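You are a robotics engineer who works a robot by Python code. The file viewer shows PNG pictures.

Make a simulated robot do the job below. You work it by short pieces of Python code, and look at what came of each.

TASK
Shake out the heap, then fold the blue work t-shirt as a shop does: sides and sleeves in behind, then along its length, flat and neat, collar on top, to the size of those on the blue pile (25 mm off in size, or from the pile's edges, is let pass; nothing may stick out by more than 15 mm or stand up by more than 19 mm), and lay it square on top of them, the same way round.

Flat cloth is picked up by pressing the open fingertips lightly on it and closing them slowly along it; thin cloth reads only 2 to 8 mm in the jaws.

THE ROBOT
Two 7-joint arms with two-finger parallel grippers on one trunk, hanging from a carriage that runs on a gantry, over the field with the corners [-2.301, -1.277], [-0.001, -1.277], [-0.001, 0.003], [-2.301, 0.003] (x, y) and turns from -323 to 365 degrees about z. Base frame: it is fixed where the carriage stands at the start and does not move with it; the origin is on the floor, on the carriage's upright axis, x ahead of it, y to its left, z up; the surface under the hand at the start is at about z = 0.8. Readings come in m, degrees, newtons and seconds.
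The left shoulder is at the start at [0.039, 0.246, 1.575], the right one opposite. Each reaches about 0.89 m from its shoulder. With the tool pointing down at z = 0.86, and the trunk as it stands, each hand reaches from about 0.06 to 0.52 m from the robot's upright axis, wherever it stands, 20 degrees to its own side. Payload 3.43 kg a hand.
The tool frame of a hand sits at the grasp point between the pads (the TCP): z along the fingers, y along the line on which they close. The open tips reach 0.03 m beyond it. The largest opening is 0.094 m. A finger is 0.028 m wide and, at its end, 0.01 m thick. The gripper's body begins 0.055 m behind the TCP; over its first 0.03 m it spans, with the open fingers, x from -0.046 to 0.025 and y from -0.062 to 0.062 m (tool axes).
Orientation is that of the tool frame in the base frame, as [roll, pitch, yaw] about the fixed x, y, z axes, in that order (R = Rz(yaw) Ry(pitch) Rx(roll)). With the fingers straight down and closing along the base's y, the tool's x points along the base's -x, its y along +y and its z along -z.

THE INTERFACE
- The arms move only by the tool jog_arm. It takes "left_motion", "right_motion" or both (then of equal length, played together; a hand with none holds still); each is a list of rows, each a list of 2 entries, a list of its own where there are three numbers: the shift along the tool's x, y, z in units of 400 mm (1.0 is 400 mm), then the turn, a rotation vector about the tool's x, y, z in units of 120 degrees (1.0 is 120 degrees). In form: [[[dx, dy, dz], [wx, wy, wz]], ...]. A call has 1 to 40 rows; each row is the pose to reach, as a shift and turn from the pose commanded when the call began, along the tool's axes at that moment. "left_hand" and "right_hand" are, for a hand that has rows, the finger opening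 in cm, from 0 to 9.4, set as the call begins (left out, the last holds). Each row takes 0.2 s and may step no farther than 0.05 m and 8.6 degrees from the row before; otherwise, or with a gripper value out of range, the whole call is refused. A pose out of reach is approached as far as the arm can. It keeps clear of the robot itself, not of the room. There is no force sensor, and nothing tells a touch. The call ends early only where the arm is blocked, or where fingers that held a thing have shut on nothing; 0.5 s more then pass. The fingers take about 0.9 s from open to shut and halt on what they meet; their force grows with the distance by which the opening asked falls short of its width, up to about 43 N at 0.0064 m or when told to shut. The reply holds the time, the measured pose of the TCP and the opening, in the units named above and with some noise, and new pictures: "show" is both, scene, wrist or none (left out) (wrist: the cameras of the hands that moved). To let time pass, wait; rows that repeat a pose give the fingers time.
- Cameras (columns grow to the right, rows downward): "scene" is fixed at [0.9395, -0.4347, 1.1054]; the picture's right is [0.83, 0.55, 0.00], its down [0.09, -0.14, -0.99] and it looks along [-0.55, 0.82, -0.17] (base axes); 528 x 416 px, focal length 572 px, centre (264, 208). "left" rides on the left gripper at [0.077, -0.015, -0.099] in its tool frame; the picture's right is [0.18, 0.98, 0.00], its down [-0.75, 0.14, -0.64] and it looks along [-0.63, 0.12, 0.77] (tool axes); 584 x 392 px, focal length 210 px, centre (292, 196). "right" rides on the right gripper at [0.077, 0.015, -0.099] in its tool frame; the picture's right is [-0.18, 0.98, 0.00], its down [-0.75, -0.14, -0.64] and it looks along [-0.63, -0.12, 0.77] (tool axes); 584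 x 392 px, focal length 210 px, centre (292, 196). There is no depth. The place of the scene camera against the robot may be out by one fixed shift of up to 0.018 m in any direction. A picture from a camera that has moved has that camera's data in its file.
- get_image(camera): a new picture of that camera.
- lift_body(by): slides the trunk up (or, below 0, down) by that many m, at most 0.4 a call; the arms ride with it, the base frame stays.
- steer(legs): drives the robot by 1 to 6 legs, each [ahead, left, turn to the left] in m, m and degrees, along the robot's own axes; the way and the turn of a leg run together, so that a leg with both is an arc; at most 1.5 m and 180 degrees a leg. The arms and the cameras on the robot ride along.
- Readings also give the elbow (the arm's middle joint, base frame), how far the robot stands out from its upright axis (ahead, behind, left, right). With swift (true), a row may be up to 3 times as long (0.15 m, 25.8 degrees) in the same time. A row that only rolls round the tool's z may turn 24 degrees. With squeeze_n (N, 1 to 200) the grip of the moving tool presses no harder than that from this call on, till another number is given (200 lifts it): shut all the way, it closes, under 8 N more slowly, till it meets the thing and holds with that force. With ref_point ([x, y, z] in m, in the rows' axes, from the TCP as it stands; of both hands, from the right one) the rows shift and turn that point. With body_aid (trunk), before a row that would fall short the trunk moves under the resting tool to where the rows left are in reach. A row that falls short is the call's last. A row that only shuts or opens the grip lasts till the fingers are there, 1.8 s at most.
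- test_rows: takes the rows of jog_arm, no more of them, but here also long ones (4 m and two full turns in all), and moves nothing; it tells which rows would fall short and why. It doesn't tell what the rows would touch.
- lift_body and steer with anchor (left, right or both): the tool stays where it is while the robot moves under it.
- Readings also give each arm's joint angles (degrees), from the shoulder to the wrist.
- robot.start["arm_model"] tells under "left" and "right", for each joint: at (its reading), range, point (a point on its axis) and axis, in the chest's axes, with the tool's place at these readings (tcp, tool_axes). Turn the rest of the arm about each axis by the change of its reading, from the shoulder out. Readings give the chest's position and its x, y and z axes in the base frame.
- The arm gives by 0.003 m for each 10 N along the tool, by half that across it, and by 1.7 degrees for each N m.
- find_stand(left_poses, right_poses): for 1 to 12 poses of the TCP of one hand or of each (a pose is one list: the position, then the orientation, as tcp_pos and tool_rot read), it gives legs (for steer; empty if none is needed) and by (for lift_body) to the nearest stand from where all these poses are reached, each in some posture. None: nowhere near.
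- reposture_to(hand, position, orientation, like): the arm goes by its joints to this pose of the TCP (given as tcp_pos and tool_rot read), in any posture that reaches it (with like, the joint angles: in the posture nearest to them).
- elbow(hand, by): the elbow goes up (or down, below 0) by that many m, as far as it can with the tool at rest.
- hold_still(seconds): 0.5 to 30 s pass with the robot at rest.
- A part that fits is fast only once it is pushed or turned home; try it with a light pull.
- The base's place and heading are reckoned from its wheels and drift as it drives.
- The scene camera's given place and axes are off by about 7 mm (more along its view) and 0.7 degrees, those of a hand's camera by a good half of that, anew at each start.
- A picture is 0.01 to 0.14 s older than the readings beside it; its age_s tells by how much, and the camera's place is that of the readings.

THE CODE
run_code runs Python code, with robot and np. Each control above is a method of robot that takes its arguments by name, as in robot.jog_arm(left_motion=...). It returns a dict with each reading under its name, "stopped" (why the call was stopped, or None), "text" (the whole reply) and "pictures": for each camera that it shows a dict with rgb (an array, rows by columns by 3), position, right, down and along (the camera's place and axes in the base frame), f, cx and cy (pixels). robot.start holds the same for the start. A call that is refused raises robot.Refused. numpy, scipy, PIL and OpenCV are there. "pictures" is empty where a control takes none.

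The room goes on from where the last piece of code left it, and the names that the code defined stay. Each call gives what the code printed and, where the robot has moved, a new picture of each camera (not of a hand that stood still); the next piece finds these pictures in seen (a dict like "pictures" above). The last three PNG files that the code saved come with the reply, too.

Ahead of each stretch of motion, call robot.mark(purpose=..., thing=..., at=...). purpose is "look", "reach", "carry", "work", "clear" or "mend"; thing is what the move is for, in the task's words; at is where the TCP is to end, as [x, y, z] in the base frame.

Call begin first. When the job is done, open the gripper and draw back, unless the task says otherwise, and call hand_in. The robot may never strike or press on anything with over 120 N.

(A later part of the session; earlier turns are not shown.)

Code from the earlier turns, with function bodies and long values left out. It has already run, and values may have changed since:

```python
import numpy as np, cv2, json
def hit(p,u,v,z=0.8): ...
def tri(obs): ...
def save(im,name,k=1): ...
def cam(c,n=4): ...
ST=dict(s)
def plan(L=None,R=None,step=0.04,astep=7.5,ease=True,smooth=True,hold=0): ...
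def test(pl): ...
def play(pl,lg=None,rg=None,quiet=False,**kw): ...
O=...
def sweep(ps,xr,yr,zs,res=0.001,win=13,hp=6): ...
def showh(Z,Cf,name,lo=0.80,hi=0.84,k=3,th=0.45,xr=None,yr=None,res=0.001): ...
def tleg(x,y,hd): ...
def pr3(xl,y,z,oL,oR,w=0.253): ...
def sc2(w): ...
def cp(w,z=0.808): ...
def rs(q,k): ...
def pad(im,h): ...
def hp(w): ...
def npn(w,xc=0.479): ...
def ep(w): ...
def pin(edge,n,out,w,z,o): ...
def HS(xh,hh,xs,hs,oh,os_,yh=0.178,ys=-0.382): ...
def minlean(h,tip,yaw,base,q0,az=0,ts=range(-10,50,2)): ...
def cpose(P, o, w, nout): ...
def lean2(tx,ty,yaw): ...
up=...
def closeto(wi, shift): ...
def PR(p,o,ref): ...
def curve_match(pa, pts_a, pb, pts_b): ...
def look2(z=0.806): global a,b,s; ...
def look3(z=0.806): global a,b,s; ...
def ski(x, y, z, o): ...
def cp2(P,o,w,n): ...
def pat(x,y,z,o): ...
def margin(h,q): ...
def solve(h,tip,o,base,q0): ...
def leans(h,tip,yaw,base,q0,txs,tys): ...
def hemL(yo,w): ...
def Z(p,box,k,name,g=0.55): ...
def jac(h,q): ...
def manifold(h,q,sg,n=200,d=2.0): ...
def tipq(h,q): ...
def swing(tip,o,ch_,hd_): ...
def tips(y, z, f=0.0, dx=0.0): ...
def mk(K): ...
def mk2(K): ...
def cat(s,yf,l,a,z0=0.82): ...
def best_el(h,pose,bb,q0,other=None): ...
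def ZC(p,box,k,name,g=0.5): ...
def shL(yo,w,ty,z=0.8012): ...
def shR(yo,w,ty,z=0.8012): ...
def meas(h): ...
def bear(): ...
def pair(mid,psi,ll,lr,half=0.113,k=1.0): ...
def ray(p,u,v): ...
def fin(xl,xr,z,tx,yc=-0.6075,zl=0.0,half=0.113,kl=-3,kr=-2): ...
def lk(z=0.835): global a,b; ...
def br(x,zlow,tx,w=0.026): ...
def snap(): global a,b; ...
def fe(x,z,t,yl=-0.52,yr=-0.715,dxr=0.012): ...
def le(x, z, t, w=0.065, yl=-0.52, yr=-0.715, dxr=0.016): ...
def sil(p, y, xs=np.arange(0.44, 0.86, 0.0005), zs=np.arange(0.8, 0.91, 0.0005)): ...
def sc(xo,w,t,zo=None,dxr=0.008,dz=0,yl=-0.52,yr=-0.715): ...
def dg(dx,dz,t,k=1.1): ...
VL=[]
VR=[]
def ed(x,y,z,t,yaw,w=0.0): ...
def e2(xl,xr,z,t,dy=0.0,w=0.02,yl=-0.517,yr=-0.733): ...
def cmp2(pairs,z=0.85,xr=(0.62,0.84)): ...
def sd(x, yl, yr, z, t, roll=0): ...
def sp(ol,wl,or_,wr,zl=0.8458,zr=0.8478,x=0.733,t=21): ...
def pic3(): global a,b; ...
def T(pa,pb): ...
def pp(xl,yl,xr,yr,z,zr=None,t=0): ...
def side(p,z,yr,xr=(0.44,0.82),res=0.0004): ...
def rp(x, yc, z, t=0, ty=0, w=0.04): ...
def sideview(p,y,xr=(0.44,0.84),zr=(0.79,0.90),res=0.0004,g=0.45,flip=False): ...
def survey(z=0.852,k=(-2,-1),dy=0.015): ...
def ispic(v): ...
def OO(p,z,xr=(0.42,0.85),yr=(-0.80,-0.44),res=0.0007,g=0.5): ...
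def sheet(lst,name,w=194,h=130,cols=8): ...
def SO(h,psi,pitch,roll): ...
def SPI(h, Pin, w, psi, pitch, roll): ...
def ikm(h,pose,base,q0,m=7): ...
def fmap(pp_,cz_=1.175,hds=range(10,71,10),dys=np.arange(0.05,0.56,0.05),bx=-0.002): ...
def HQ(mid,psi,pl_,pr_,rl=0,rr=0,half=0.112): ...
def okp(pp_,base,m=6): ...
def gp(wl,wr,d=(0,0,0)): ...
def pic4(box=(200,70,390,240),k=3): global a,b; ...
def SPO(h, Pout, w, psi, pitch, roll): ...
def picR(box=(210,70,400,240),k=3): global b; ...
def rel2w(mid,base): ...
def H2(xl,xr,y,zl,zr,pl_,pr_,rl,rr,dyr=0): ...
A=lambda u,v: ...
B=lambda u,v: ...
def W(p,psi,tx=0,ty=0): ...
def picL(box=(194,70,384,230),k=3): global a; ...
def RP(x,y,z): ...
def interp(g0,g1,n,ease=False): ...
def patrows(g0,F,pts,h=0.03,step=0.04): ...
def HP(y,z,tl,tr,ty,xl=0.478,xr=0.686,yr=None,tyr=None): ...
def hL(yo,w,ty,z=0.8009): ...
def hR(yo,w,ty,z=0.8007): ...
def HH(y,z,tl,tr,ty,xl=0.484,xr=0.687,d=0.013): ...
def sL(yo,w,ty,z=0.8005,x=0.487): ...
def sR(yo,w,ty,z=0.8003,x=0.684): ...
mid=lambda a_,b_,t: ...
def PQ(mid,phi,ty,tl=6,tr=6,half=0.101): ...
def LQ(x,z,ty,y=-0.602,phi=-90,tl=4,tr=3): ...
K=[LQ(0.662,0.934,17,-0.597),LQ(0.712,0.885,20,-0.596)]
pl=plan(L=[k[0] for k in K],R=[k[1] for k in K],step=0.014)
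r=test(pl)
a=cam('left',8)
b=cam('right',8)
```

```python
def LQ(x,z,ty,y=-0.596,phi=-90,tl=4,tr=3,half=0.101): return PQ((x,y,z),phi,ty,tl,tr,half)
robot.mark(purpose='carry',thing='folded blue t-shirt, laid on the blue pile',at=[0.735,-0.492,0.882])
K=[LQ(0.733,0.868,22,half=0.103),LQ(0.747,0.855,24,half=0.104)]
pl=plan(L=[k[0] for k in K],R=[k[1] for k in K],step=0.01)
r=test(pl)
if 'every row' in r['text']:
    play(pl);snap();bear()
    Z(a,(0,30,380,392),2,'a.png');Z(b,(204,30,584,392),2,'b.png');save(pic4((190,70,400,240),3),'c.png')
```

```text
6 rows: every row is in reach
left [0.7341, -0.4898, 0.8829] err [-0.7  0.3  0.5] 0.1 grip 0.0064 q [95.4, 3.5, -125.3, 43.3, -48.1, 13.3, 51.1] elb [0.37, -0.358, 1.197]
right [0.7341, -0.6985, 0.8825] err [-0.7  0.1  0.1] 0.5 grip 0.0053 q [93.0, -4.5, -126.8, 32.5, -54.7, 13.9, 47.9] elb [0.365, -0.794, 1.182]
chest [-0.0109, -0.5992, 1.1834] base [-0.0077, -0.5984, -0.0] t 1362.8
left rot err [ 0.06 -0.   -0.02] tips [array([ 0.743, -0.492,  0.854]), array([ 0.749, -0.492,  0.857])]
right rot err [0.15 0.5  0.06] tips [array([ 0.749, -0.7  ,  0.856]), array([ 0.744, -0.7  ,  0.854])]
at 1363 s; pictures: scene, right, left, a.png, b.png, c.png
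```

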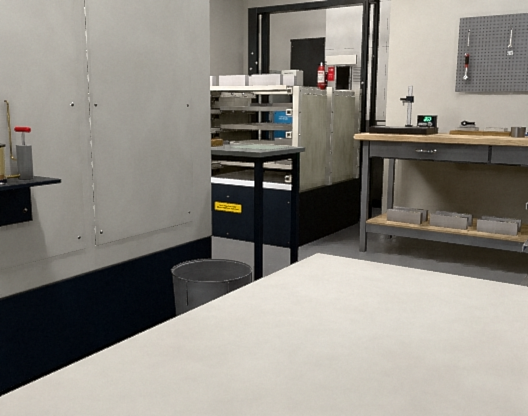

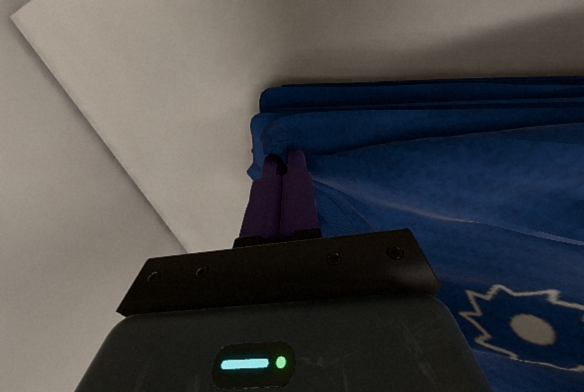

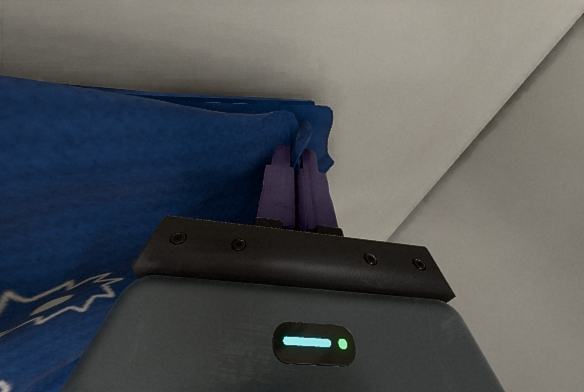

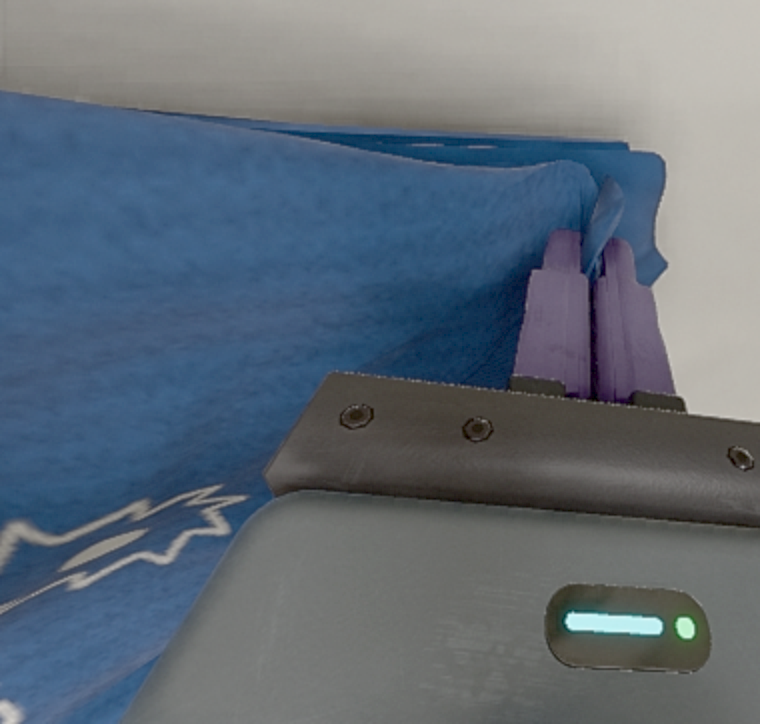

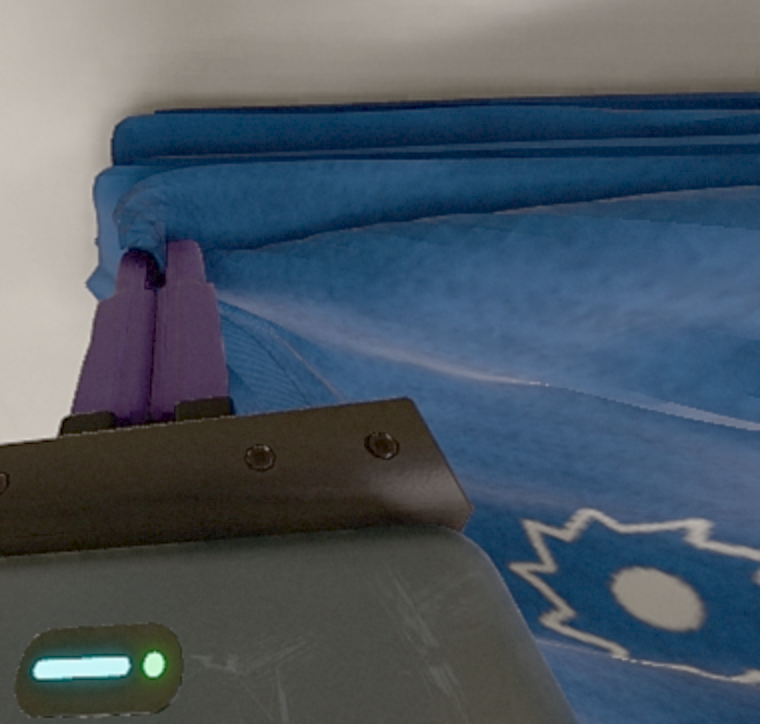

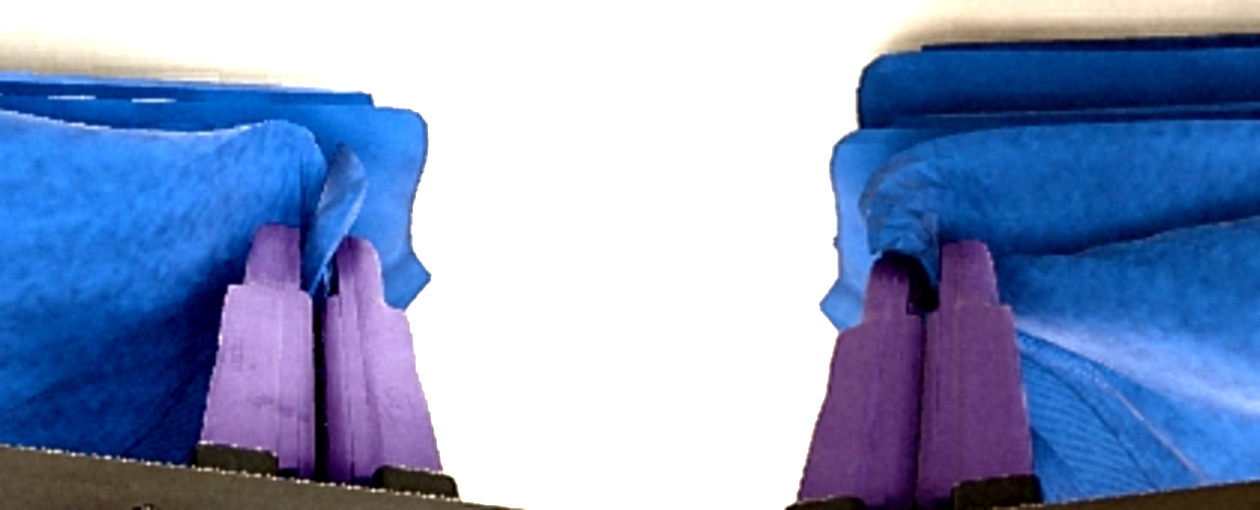

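```python
a=cam('left',8);b=cam('right',8)
print('gear',tri([(a,51,305),(b,533,329)]))
O(b,'a.png',xr=(0.50,0.84),yr=(-0.78,-0.55),res=0.0004,z=0.845)
O(a,'b.png',xr=(0.50,0.84),yr=(-0.65,-0.42),res=0.0004,z=0.845)
```

```text
gear (array([ 0.58 , -0.589,  0.862]), [array([-0.8,  0.7]), array([-0.9, -0.7])])
at 1363 s; pictures: a.png, b.png
```

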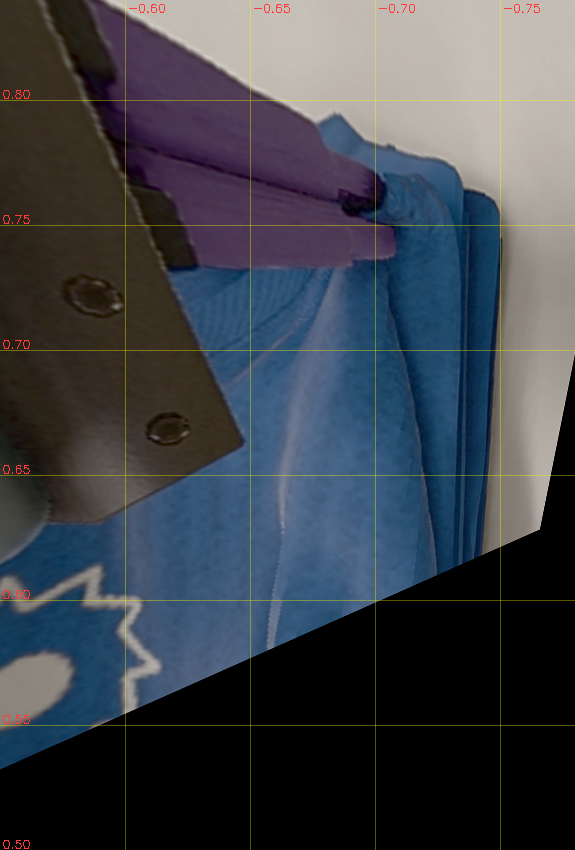

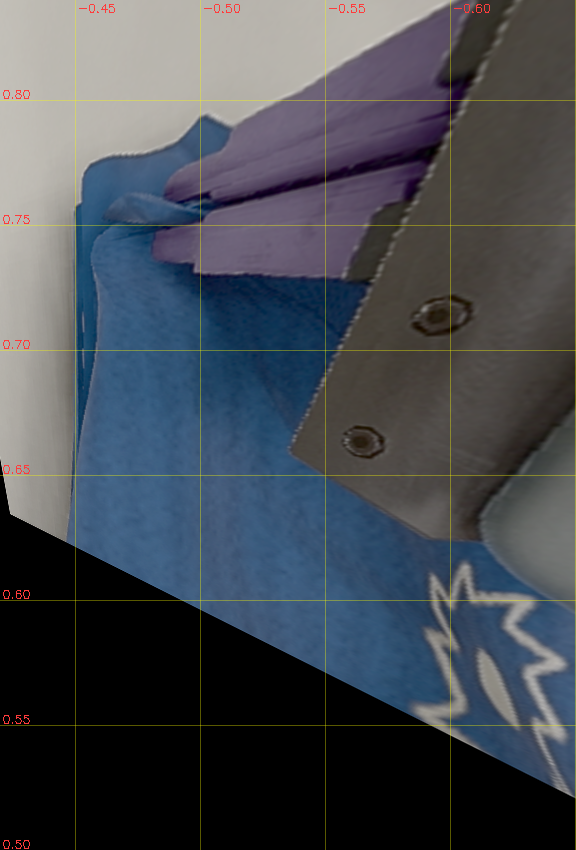

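```python
QL0=np.array(ST['left_joint angles']);QR0=np.array(ST['right_joint angles'])
base=(-0.0077,-0.5984,0,1.183)
for x,z,t in ((0.75,0.853,26),(0.762,0.858,29),(0.775,0.858,32),(0.79,0.858,35),(0.79,0.858,40),(0.805,0.858,42)):
    g=LQ(x,z,t,-0.601,tl=2,tr=0,half=0.104)
    ql,el=ikm('left',g[0],base,QL0,4);qr,er=ikm('right',g[1],base,QR0,4)
    print(x,z,t,ql.round(),round(el,1),qr.round(),round(er,1))
```

```text
0.75 0.853 26 [  95.    3. -126.   45.  -48.   10.   53.] 0.0 [  95.    2. -124.   43.  -51.    8.   50.] 0.0
0.762 0.858 29 [  95.    3. -126.   44.  -46.    7.   53.] 0.0 [  95.    2. -124.   43.  -48.    6.   51.] 0.0
0.775 0.858 32 [  94.    2. -126.   43.  -44.    5.   52.] 0.0 [  94.    2. -125.   42.  -46.    4.   51.] 0.0
0.79 0.858 35 [  93.    1. -127.   40.  -41.    4.   52.] 0.0 [  93.    1. -125.   39.  -43.    3.   50.] 0.0
0.79 0.858 40 [  94.    5. -127.   49.  -37.   -4.   54.] 0.0 [  94.    4. -126.   48.  -39.   -6.   53.] 0.0
0.805 0.858 42 [  92.    3. -127.   44.  -35.   -4.   53.] 0.0 [  92.    3. -127.   43.  -37.   -5.   52.] 0.0
at 1363 s; pictures: none, as the robot has not moved
```

```python
F=lambda x,z,t: LQ(x,z,t,-0.600,tl=2,tr=1,half=0.104)
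g=F(0.750,0.854,26)
play({'left':[g[0]],'right':[g[1]]},quiet=True)
robot.mark(purpose='work',thing='collar end of the blue t-shirt, stroked flat',at=[0.775,-0.496,0.887])
K=[F(0.752,0.855,27),F(0.759,0.859,29),F(0.761,0.860,29)]
play({'left':[k[0] for k in K],'right':[k[1] for k in K]},lg=2.2,rg=2.2,quiet=True)
im1=pic4((190,70,400,240),3)
K=[F(0.778,0.862,33),F(0.794,0.864,37)]
pl=plan(L=[k[0] for k in K],R=[k[1] for k in K],step=0.01)
r=test(pl)
if 'every row' in r['text']:
    play(pl);bear();save(np.vstack([im1,pic4((190,70,400,240),3)]),'c.png')
```

```text
4 rows: every row is in reach
left [0.7755, -0.4943, 0.8871] err [-0.5  0.9 -0.8] 0.4 grip 0.0224 q [93.0, 2.0, -126.1, 40.6, -40.2, 2.4, 51.0] elb [0.37, -0.367, 1.183]
right [0.7757, -0.7039, 0.8875] err [-0.2 -0.3 -0.5] 0.1 grip 0.0222 q [92.0, 0.2, -124.4, 37.8, -43.0, 0.4, 48.8] elb [0.368, -0.821, 1.177]
chest [-0.0108, -0.5991, 1.1833] base [-0.0077, -0.5984, -0.0] t 1366.5
left rot err [ 0.    0.4  -0.18] tips [array([ 0.784, -0.495,  0.856]), array([ 0.802, -0.495,  0.87 ])]
right rot err [-0.    0.1  -0.03] tips [array([ 0.803, -0.704,  0.87 ]), array([ 0.785, -0.704,  0.857])]
at 1367 s; pictures: scene, right, left, c.png
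```

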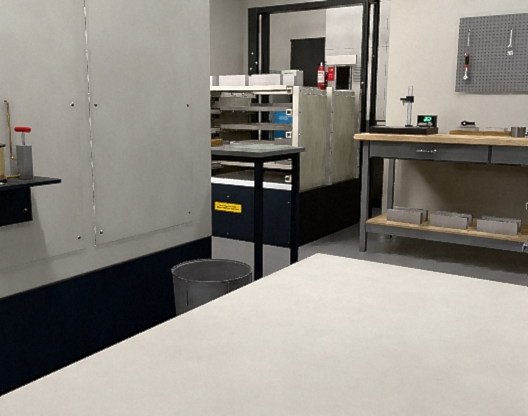

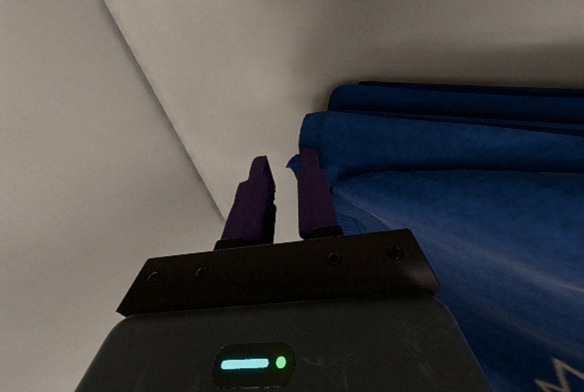

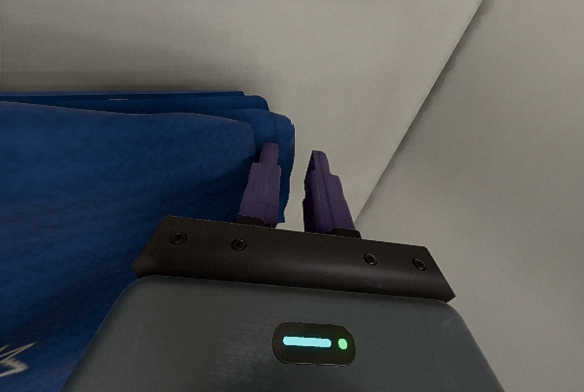

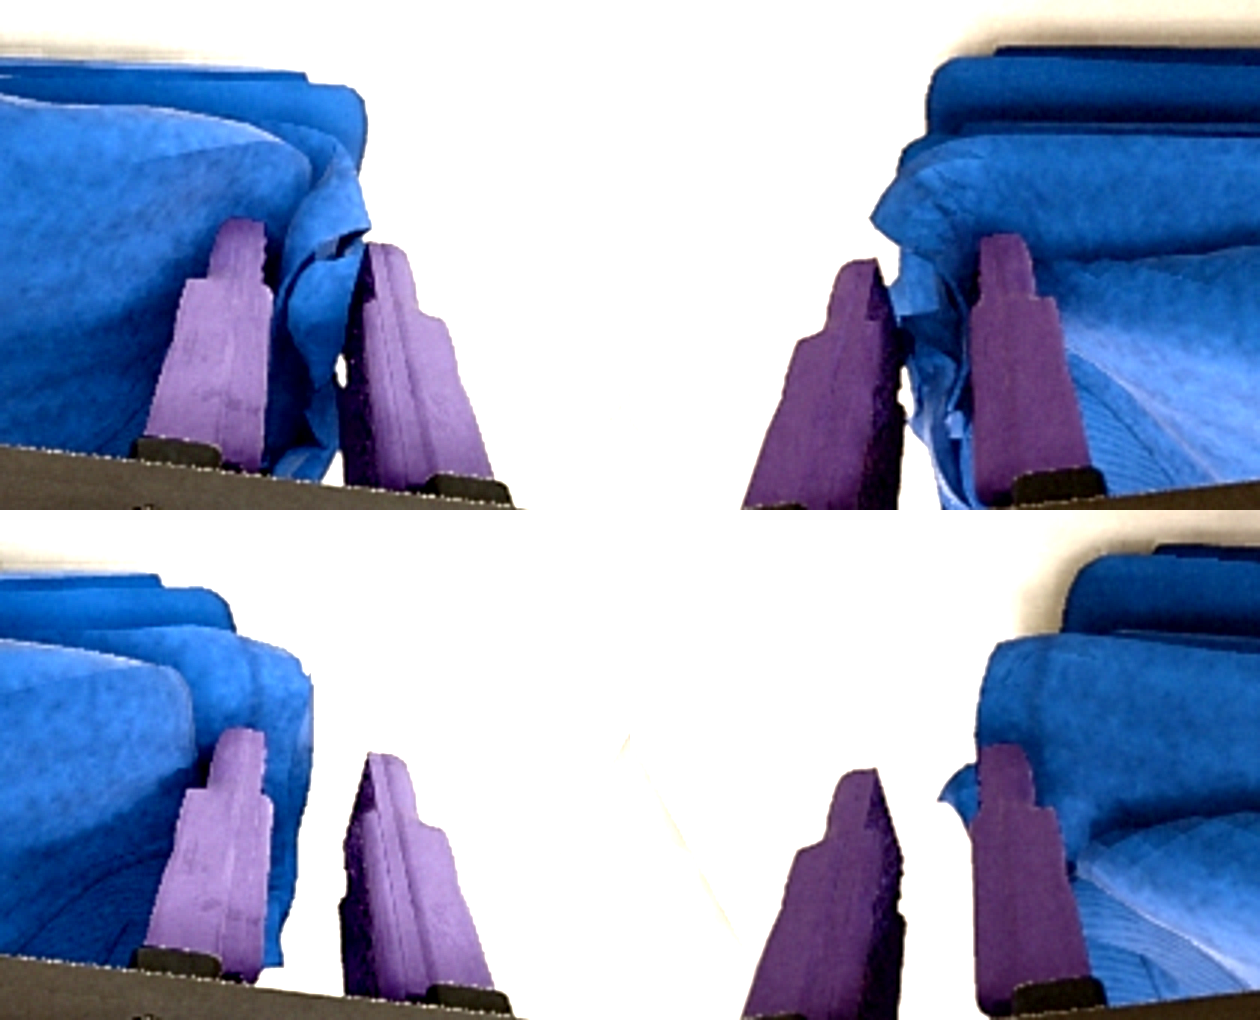

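```python
robot.mark(purpose='clear',thing='folded blue t-shirt',at=[0.62,-0.495,1.06])
gf=fe(0.63,1.04,14,dxr=0,yl=-0.495,yr=-0.70)
K=[F(0.785,0.90,34),F(0.72,0.98,24),gf]
pl=plan(L=[k[0] for k in K],R=[k[1] for k in K],step=0.035)
r=test(pl)
if 'every row' in r['text']:
    play(pl);a=cam('left',8);b=cam('right',8);VL.append(a);VR.append(b)
    O(b,'a.png',xr=(0.40,0.86),yr=(-0.80,-0.40),res=0.0005,z=0.85)
    O(a,'b.png',xr=(0.40,0.86),yr=(-0.80,-0.40),res=0.0005,z=0.85)
```

```text
9 rows: every row is in reach
left [0.6226, -0.4948, 1.0681] err [-0.1  0.2 -1. ] 0.1 grip 0.0224 q [119.5, 11.5, -117.7, 70.3, -71.9, 22.5, 58.8] elb [0.33, -0.313, 1.337]
right [0.6223, -0.7001, 1.0692] err [-0.4 -0.1  0.1] 0.1 grip 0.0222 q [119.1, 10.9, -116.8, 69.5, -72.7, 22.2, 58.4] elb [0.331, -0.882, 1.336]
chest [-0.0107, -0.5991, 1.1835] base [-0.0077, -0.5984, -0.0] t 1368.9
at 1369 s; pictures: scene, right, left, a.png, b.png
```

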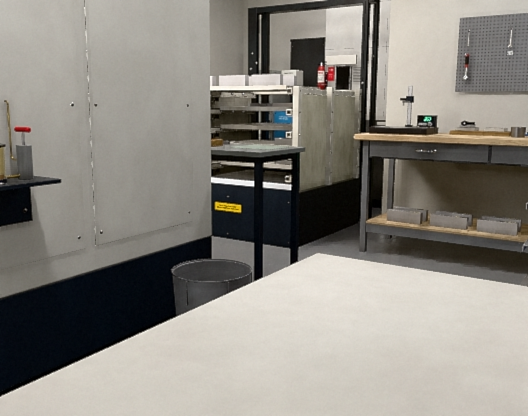

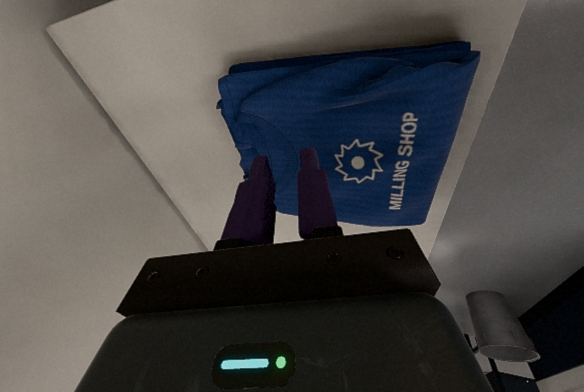

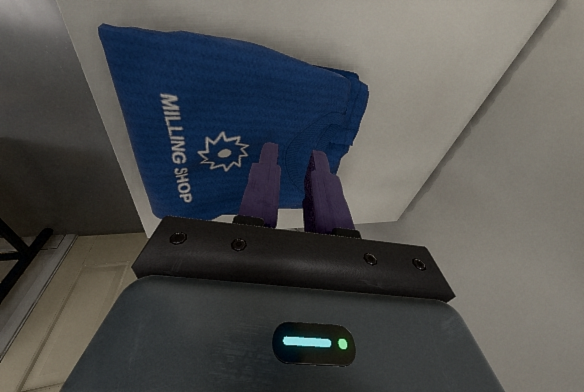

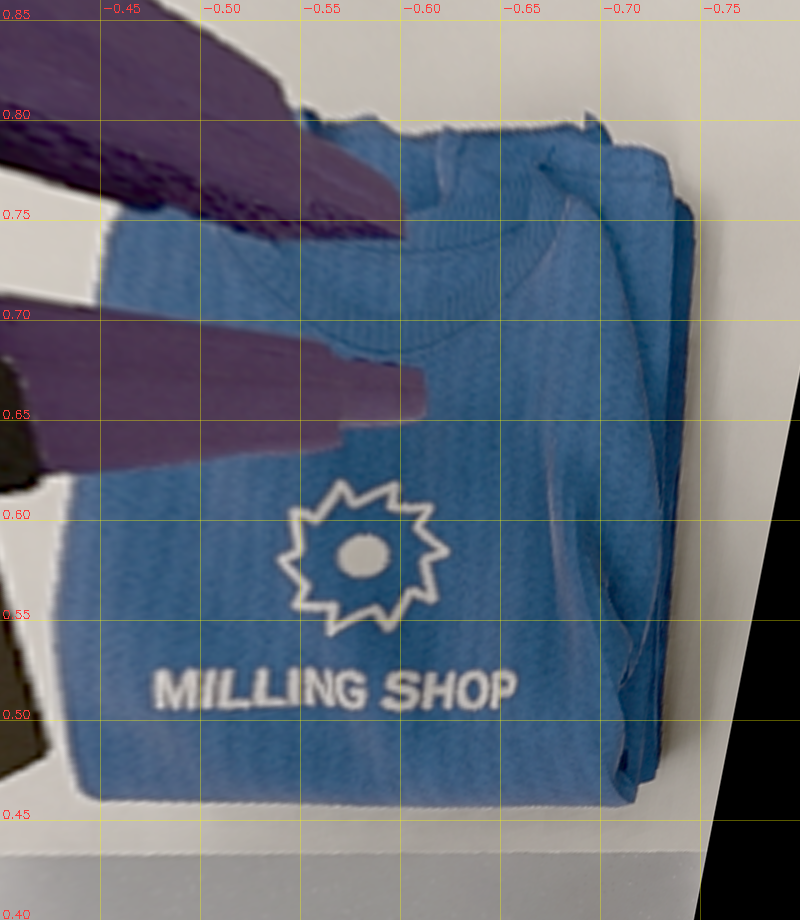

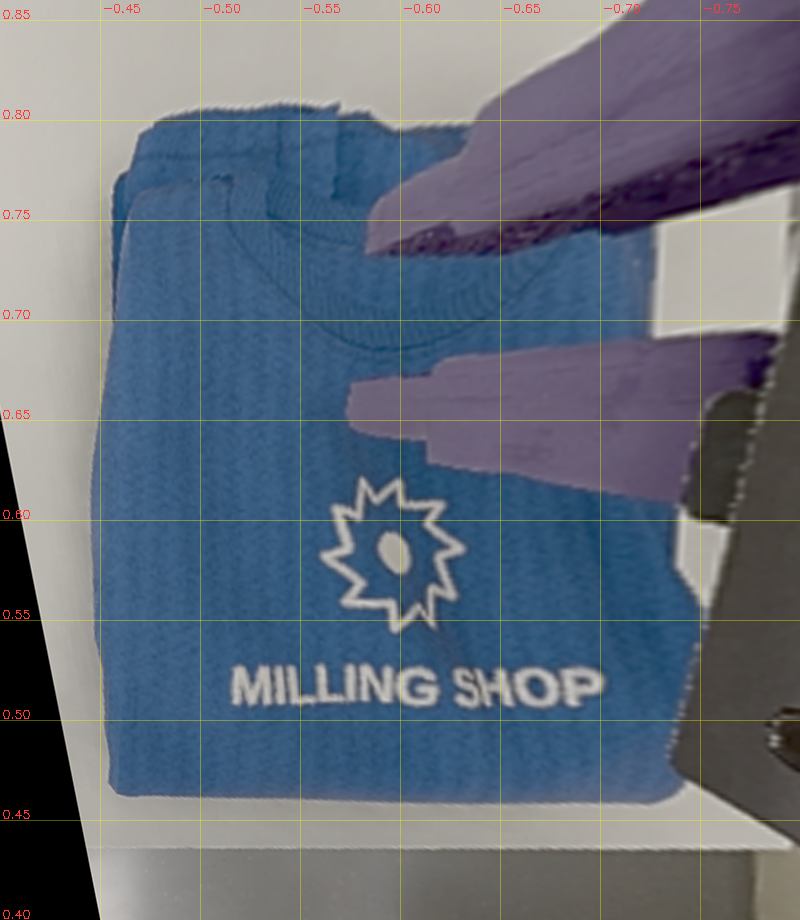

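```python
xr=(0.44,0.82);yr=(-0.76,-0.43)
Zh,Cf=sweep([a,b],xr,yr,np.arange(0.83,0.90,0.001),win=17)
showh(Zh,Cf,'h.png',lo=0.835,hi=0.89,th=0.35,k=2)
ZC(b,(200,25,500,240),4,'b.png');ZC(a,(85,10,385,230),4,'a.png')
print('gear',tri([(a,224,153),(b,357.5,162.5)]),'M',tri([(a,166,95),(b,394,208)]),'P',tri([(a,187,202),(b,410,112)]))
```

```text
gear (array([ 0.583, -0.59 ,  0.862]), [array([-0.1, -0. ]), array([-0.1,  0. ])]) M (array([ 0.522, -0.508,  0.878]), [array([0.9, 0.1]), array([0.6, 0.1])]) P (array([ 0.524, -0.671,  0.883]), [array([-0.1,  0. ]), array([-0.2,  0. ])])
at 1369 s; pictures: h.png, b.png, a.png
```

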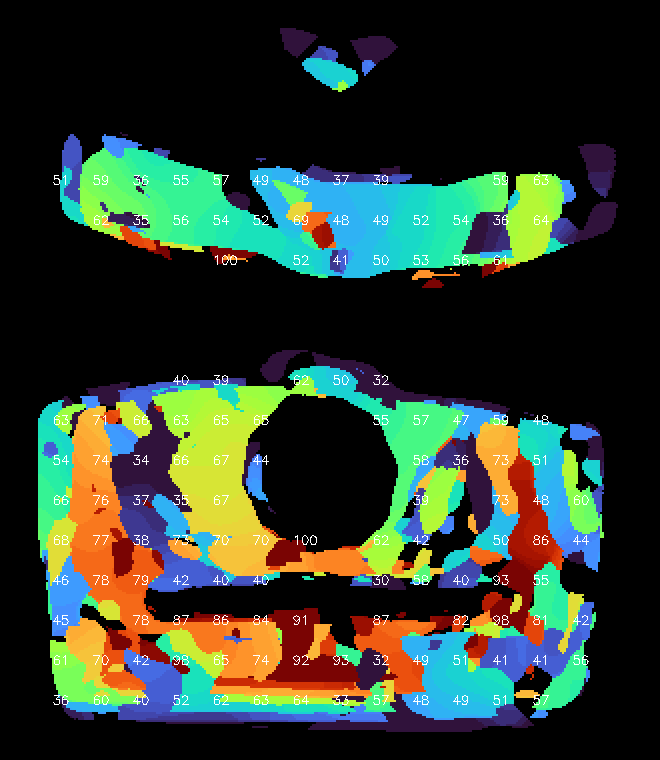

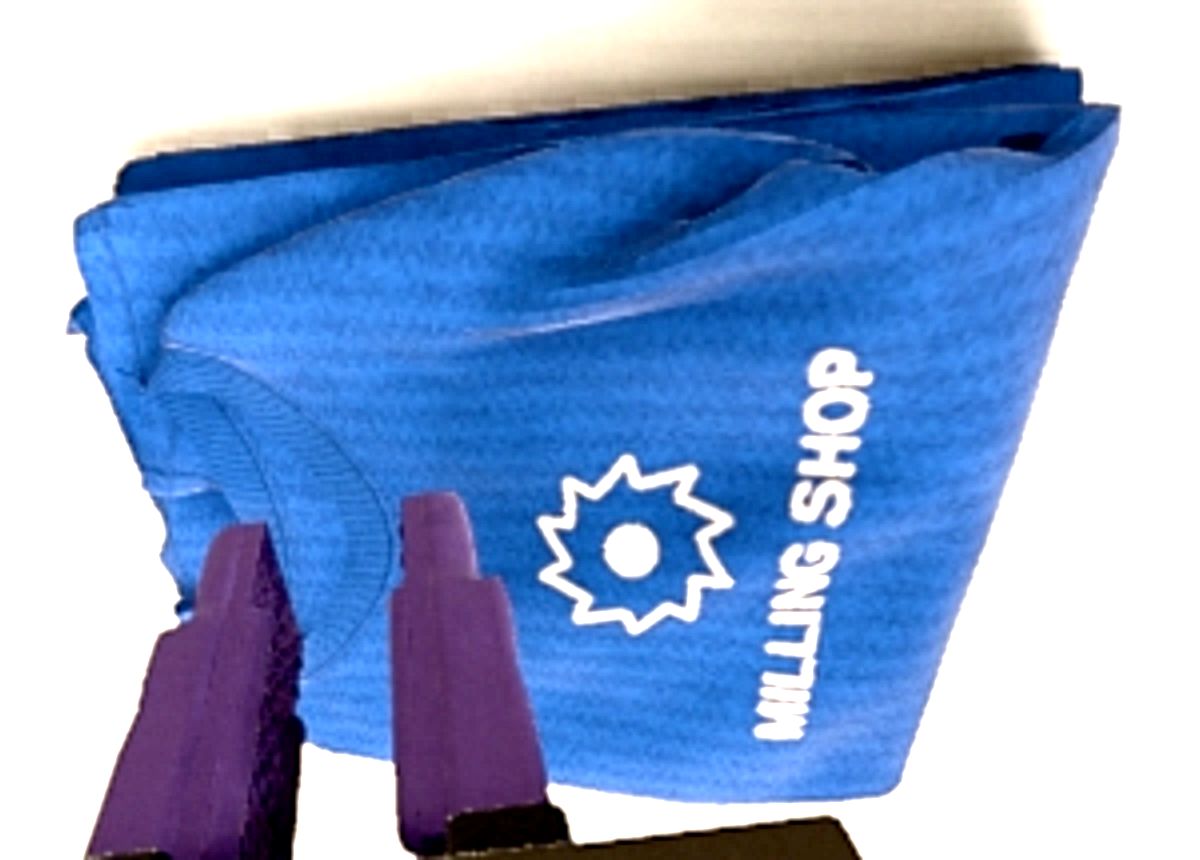

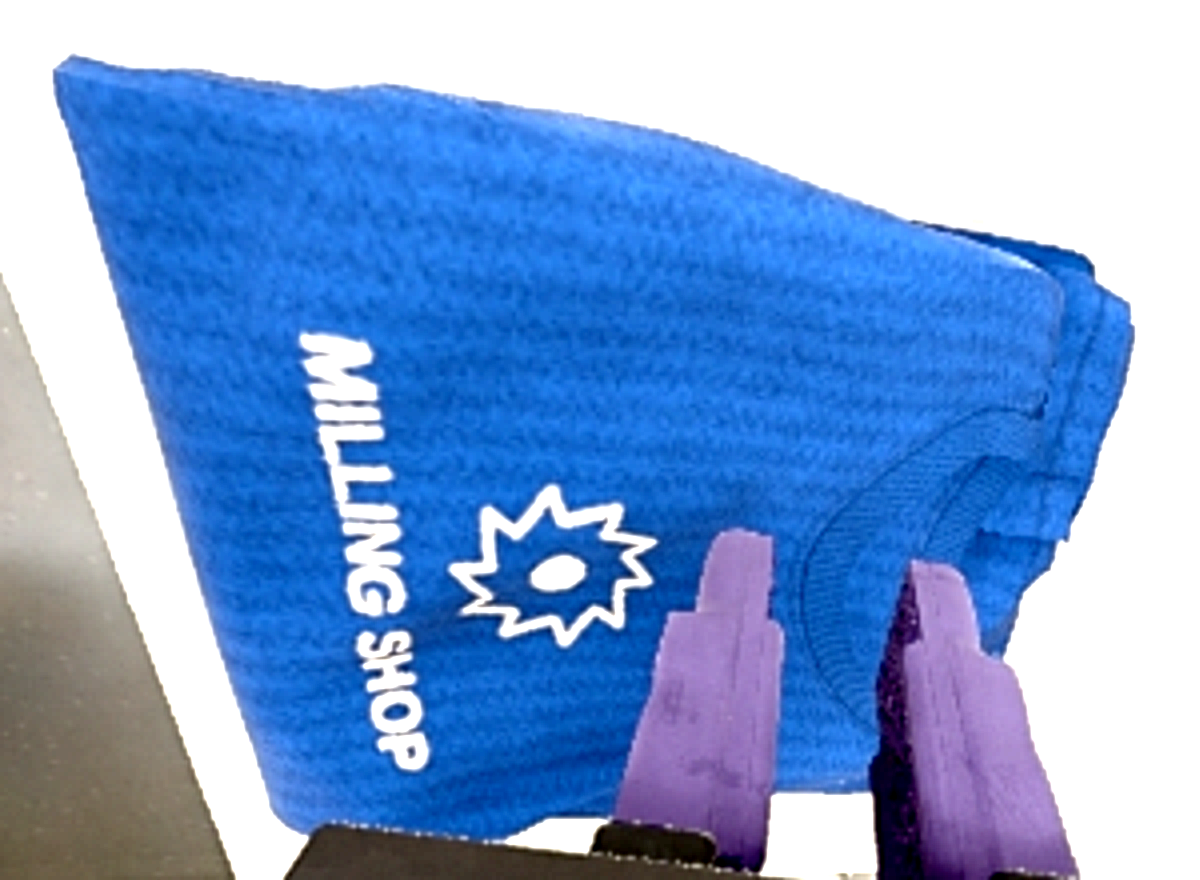

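```python
robot.mark(purpose='reach',thing='shoulders of the blue t-shirt',at=[0.72,-0.47,0.93])
gl=SPO('left',(0.733,-0.453,0.848),0.034,0,26,3);gr=SPO('right',(0.733,-0.713,0.848),0.034,0,26,3)
print(gl[0],gr[0],gl[1].round(2))
hl,hr=up(gl,(-0.005,0,0.05)),up(gr,(-0.005,0,0.05))
pl=plan(L=[W((0.69,-0.48,0.98),45,20,0),hl],R=[W((0.69,-0.70,0.98),-45,20,0),hr],step=0.035)
r=test(pl)
if 'every row' in r['text']:
    play(pl,lg=3.4,rg=3.4,squeeze_n=15);a=cam('left',8);b=cam('right',8);VL.append(a);VR.append(b)
    O(b,'a.png',xr=(0.42,0.84),yr=(-0.80,-0.45),res=0.0005,z=0.852)
    O(a,'b.png',xr=(0.42,0.84),yr=(-0.75,-0.40),res=0.0005,z=0.852);save(pic4((150,30,450,260),2),'c.png')
```

```text
[ 0.732 -0.468  0.882] [ 0.732 -0.698  0.882] [[ 0.9  -0.02  0.44]
 [-0.   -1.   -0.05]
 [ 0.44  0.05 -0.9 ]]
14 rows: every row is in reach
left [0.727, -0.4679, 0.9306] err [-0.1  0.5 -1.3] 0.3 grip 0.0343 q [103.0, 9.2, -126.5, 54.8, -48.4, 11.7, -36.1] elb [0.364, -0.324, 1.241]
right [0.727, -0.6979, 0.9315] err [-0.1 -0.3 -0.4] 0.1 grip 0.0341 q [102.9, 4.5, -127.8, 52.3, -48.0, 12.8, -33.1] elb [0.364, -0.848, 1.24]
chest [-0.0107, -0.5991, 1.1833] base [-0.0077, -0.5984, -0.0] t 1372.3
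at 1372 s; pictures: scene, right, left, a.png, b.png, c.png
```

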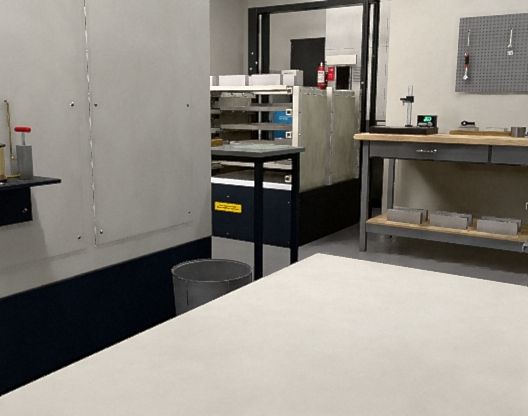

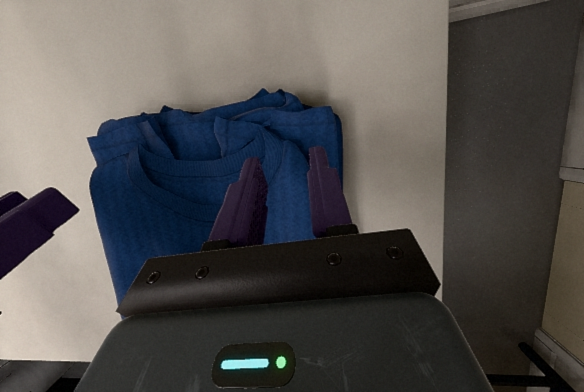

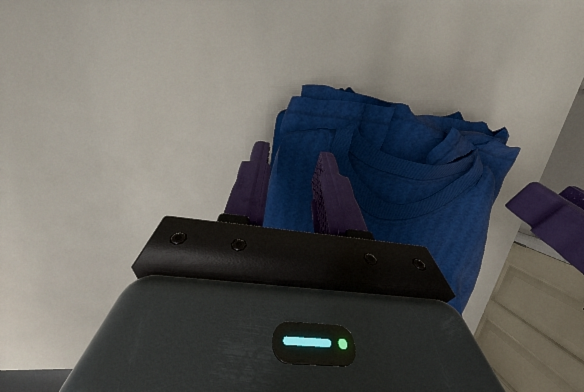

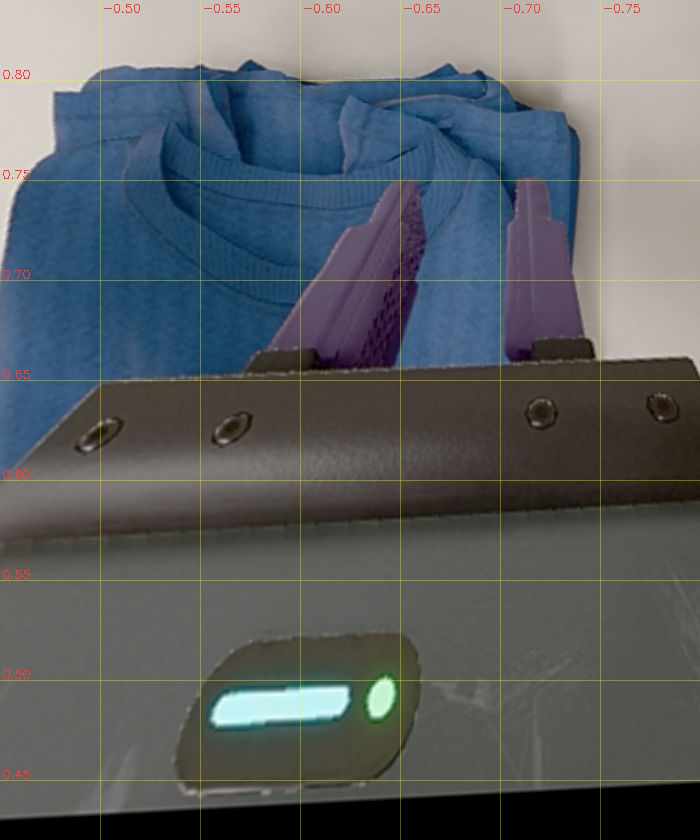

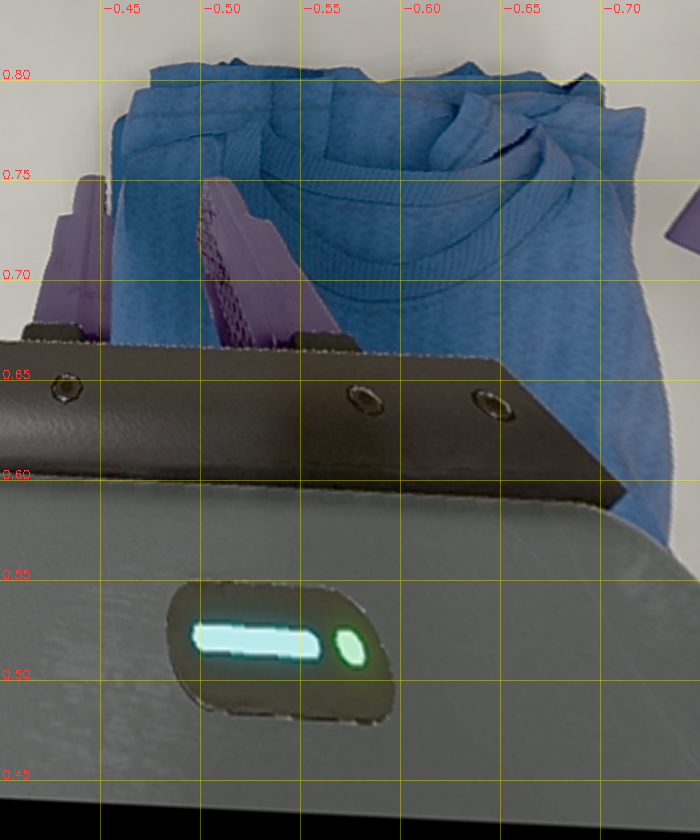

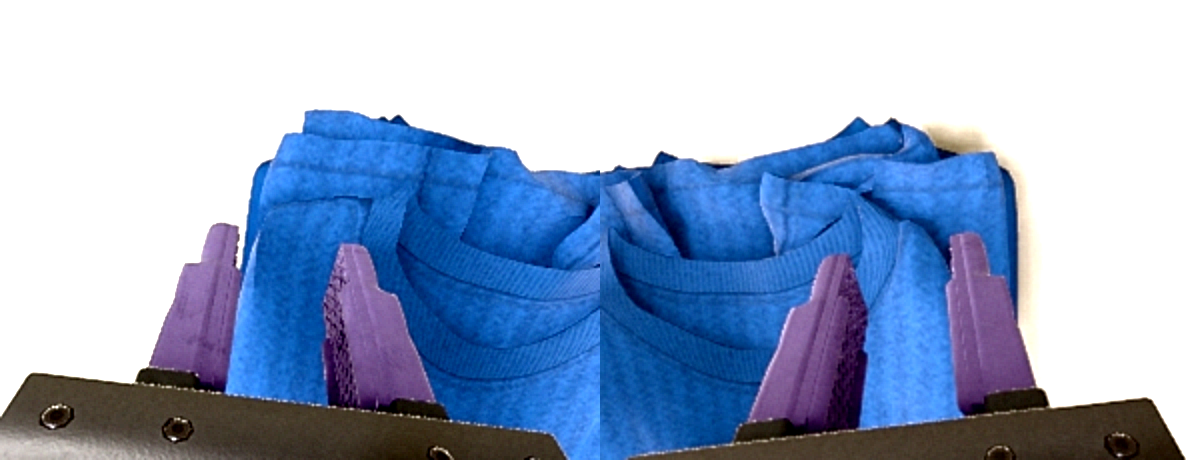

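```python
xr=(0.66,0.82);yr=(-0.76,-0.44)
Zh,Cf=sweep([a,b],xr,yr,np.arange(0.83,0.885,0.001),win=11)
showh(Zh,Cf,'h.png',lo=0.835,hi=0.875,th=0.35,k=3)
ZC(b,(80,80,360,230),4,'b.png');ZC(a,(250,75,530,225),4,'a.png')
```

```text
at 1372 s; pictures: h.png, b.png, a.png
```

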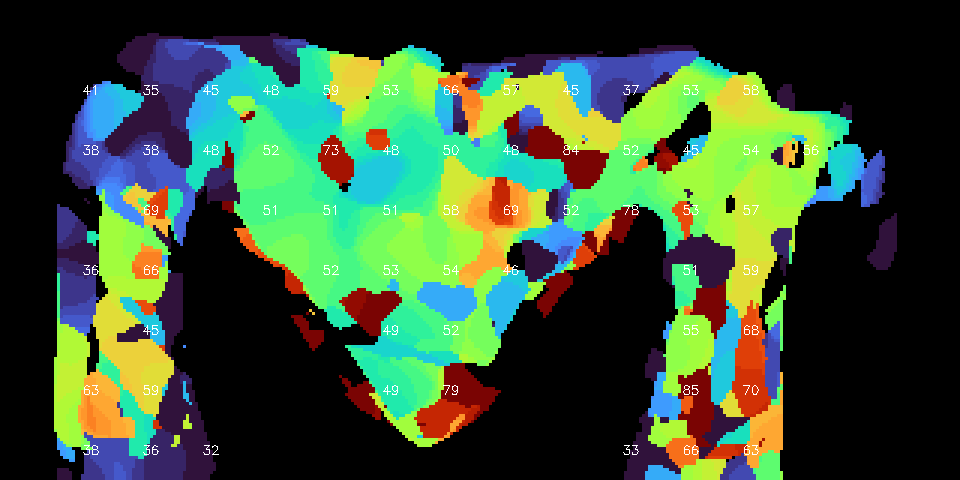

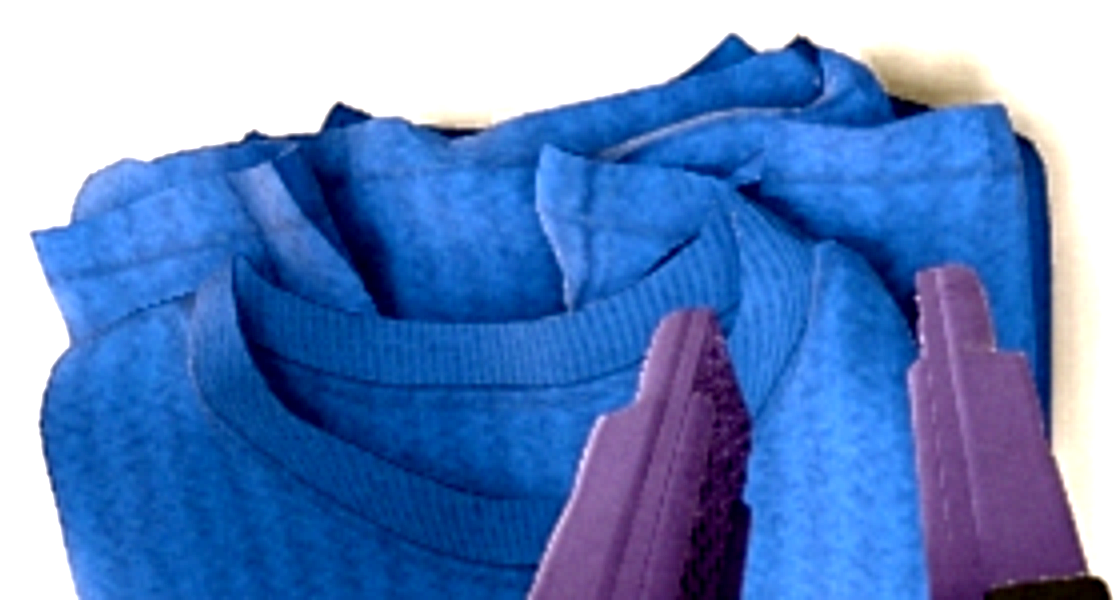

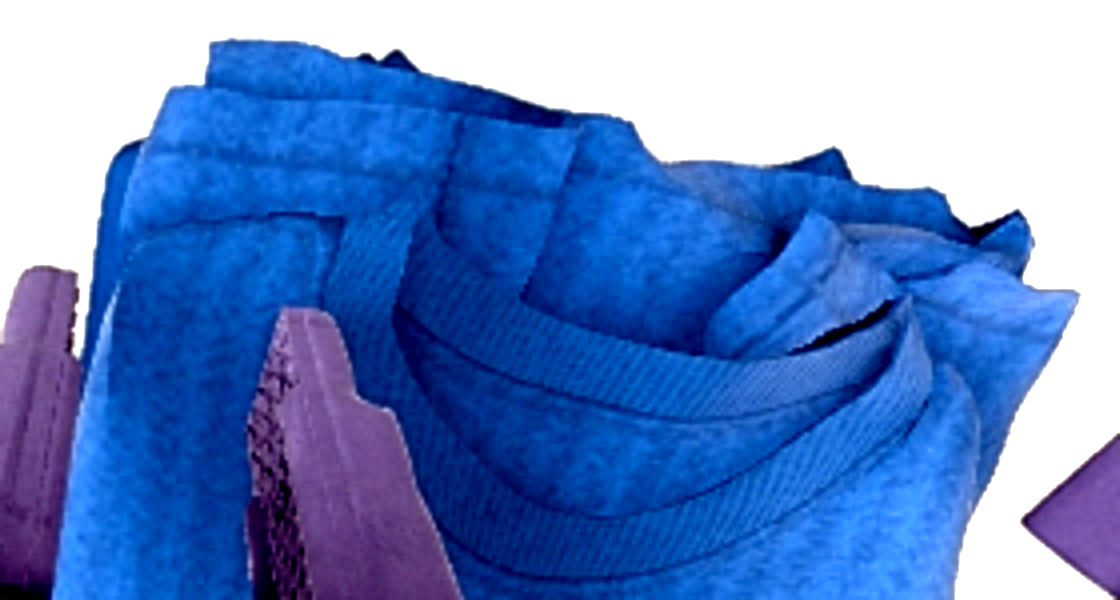

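```python
gl=SPO('left',(0.734,-0.453,0.8465),0.034,0,26,4);gr=SPO('right',(0.732,-0.715,0.846),0.034,0,26,5)
robot.mark(purpose='reach',thing='shoulders of the blue t-shirt',at=list(gl[0]))
pl=plan(L=[gl],R=[gr],step=0.015)
r=test(pl)
if 'every row' in r['text']:
    play(pl);bear();save(pic4((200,80,390,230),4),'c.png')
```

```text
5 rows: every row is in reach
left [0.7327, -0.4677, 0.8795] err [-0.2  0.2 -1.1] 0.1 grip 0.0343 q [97.1, 8.3, -127.2, 50.8, -43.8, 10.2, -37.4] elb [0.368, -0.329, 1.206]
right [0.7299, -0.7009, 0.8798] err [-0.9 -0.2 -0.5] 0.3 grip 0.0341 q [97.1, 4.6, -128.3, 49.3, -43.3, 11.4, -34.7] elb [0.368, -0.849, 1.206]
chest [-0.0107, -0.5991, 1.1833] base [-0.0077, -0.5984, -0.0] t 1373.9
left rot err [-0.  -0.1  0. ] tips [array([ 0.746, -0.453,  0.852]), array([ 0.745, -0.487,  0.854])]
right rot err [-0.27 -0.   -0.03] tips [array([ 0.742, -0.681,  0.854]), array([ 0.744, -0.715,  0.852])]
at 1374 s; pictures: scene, right, left, c.png
```

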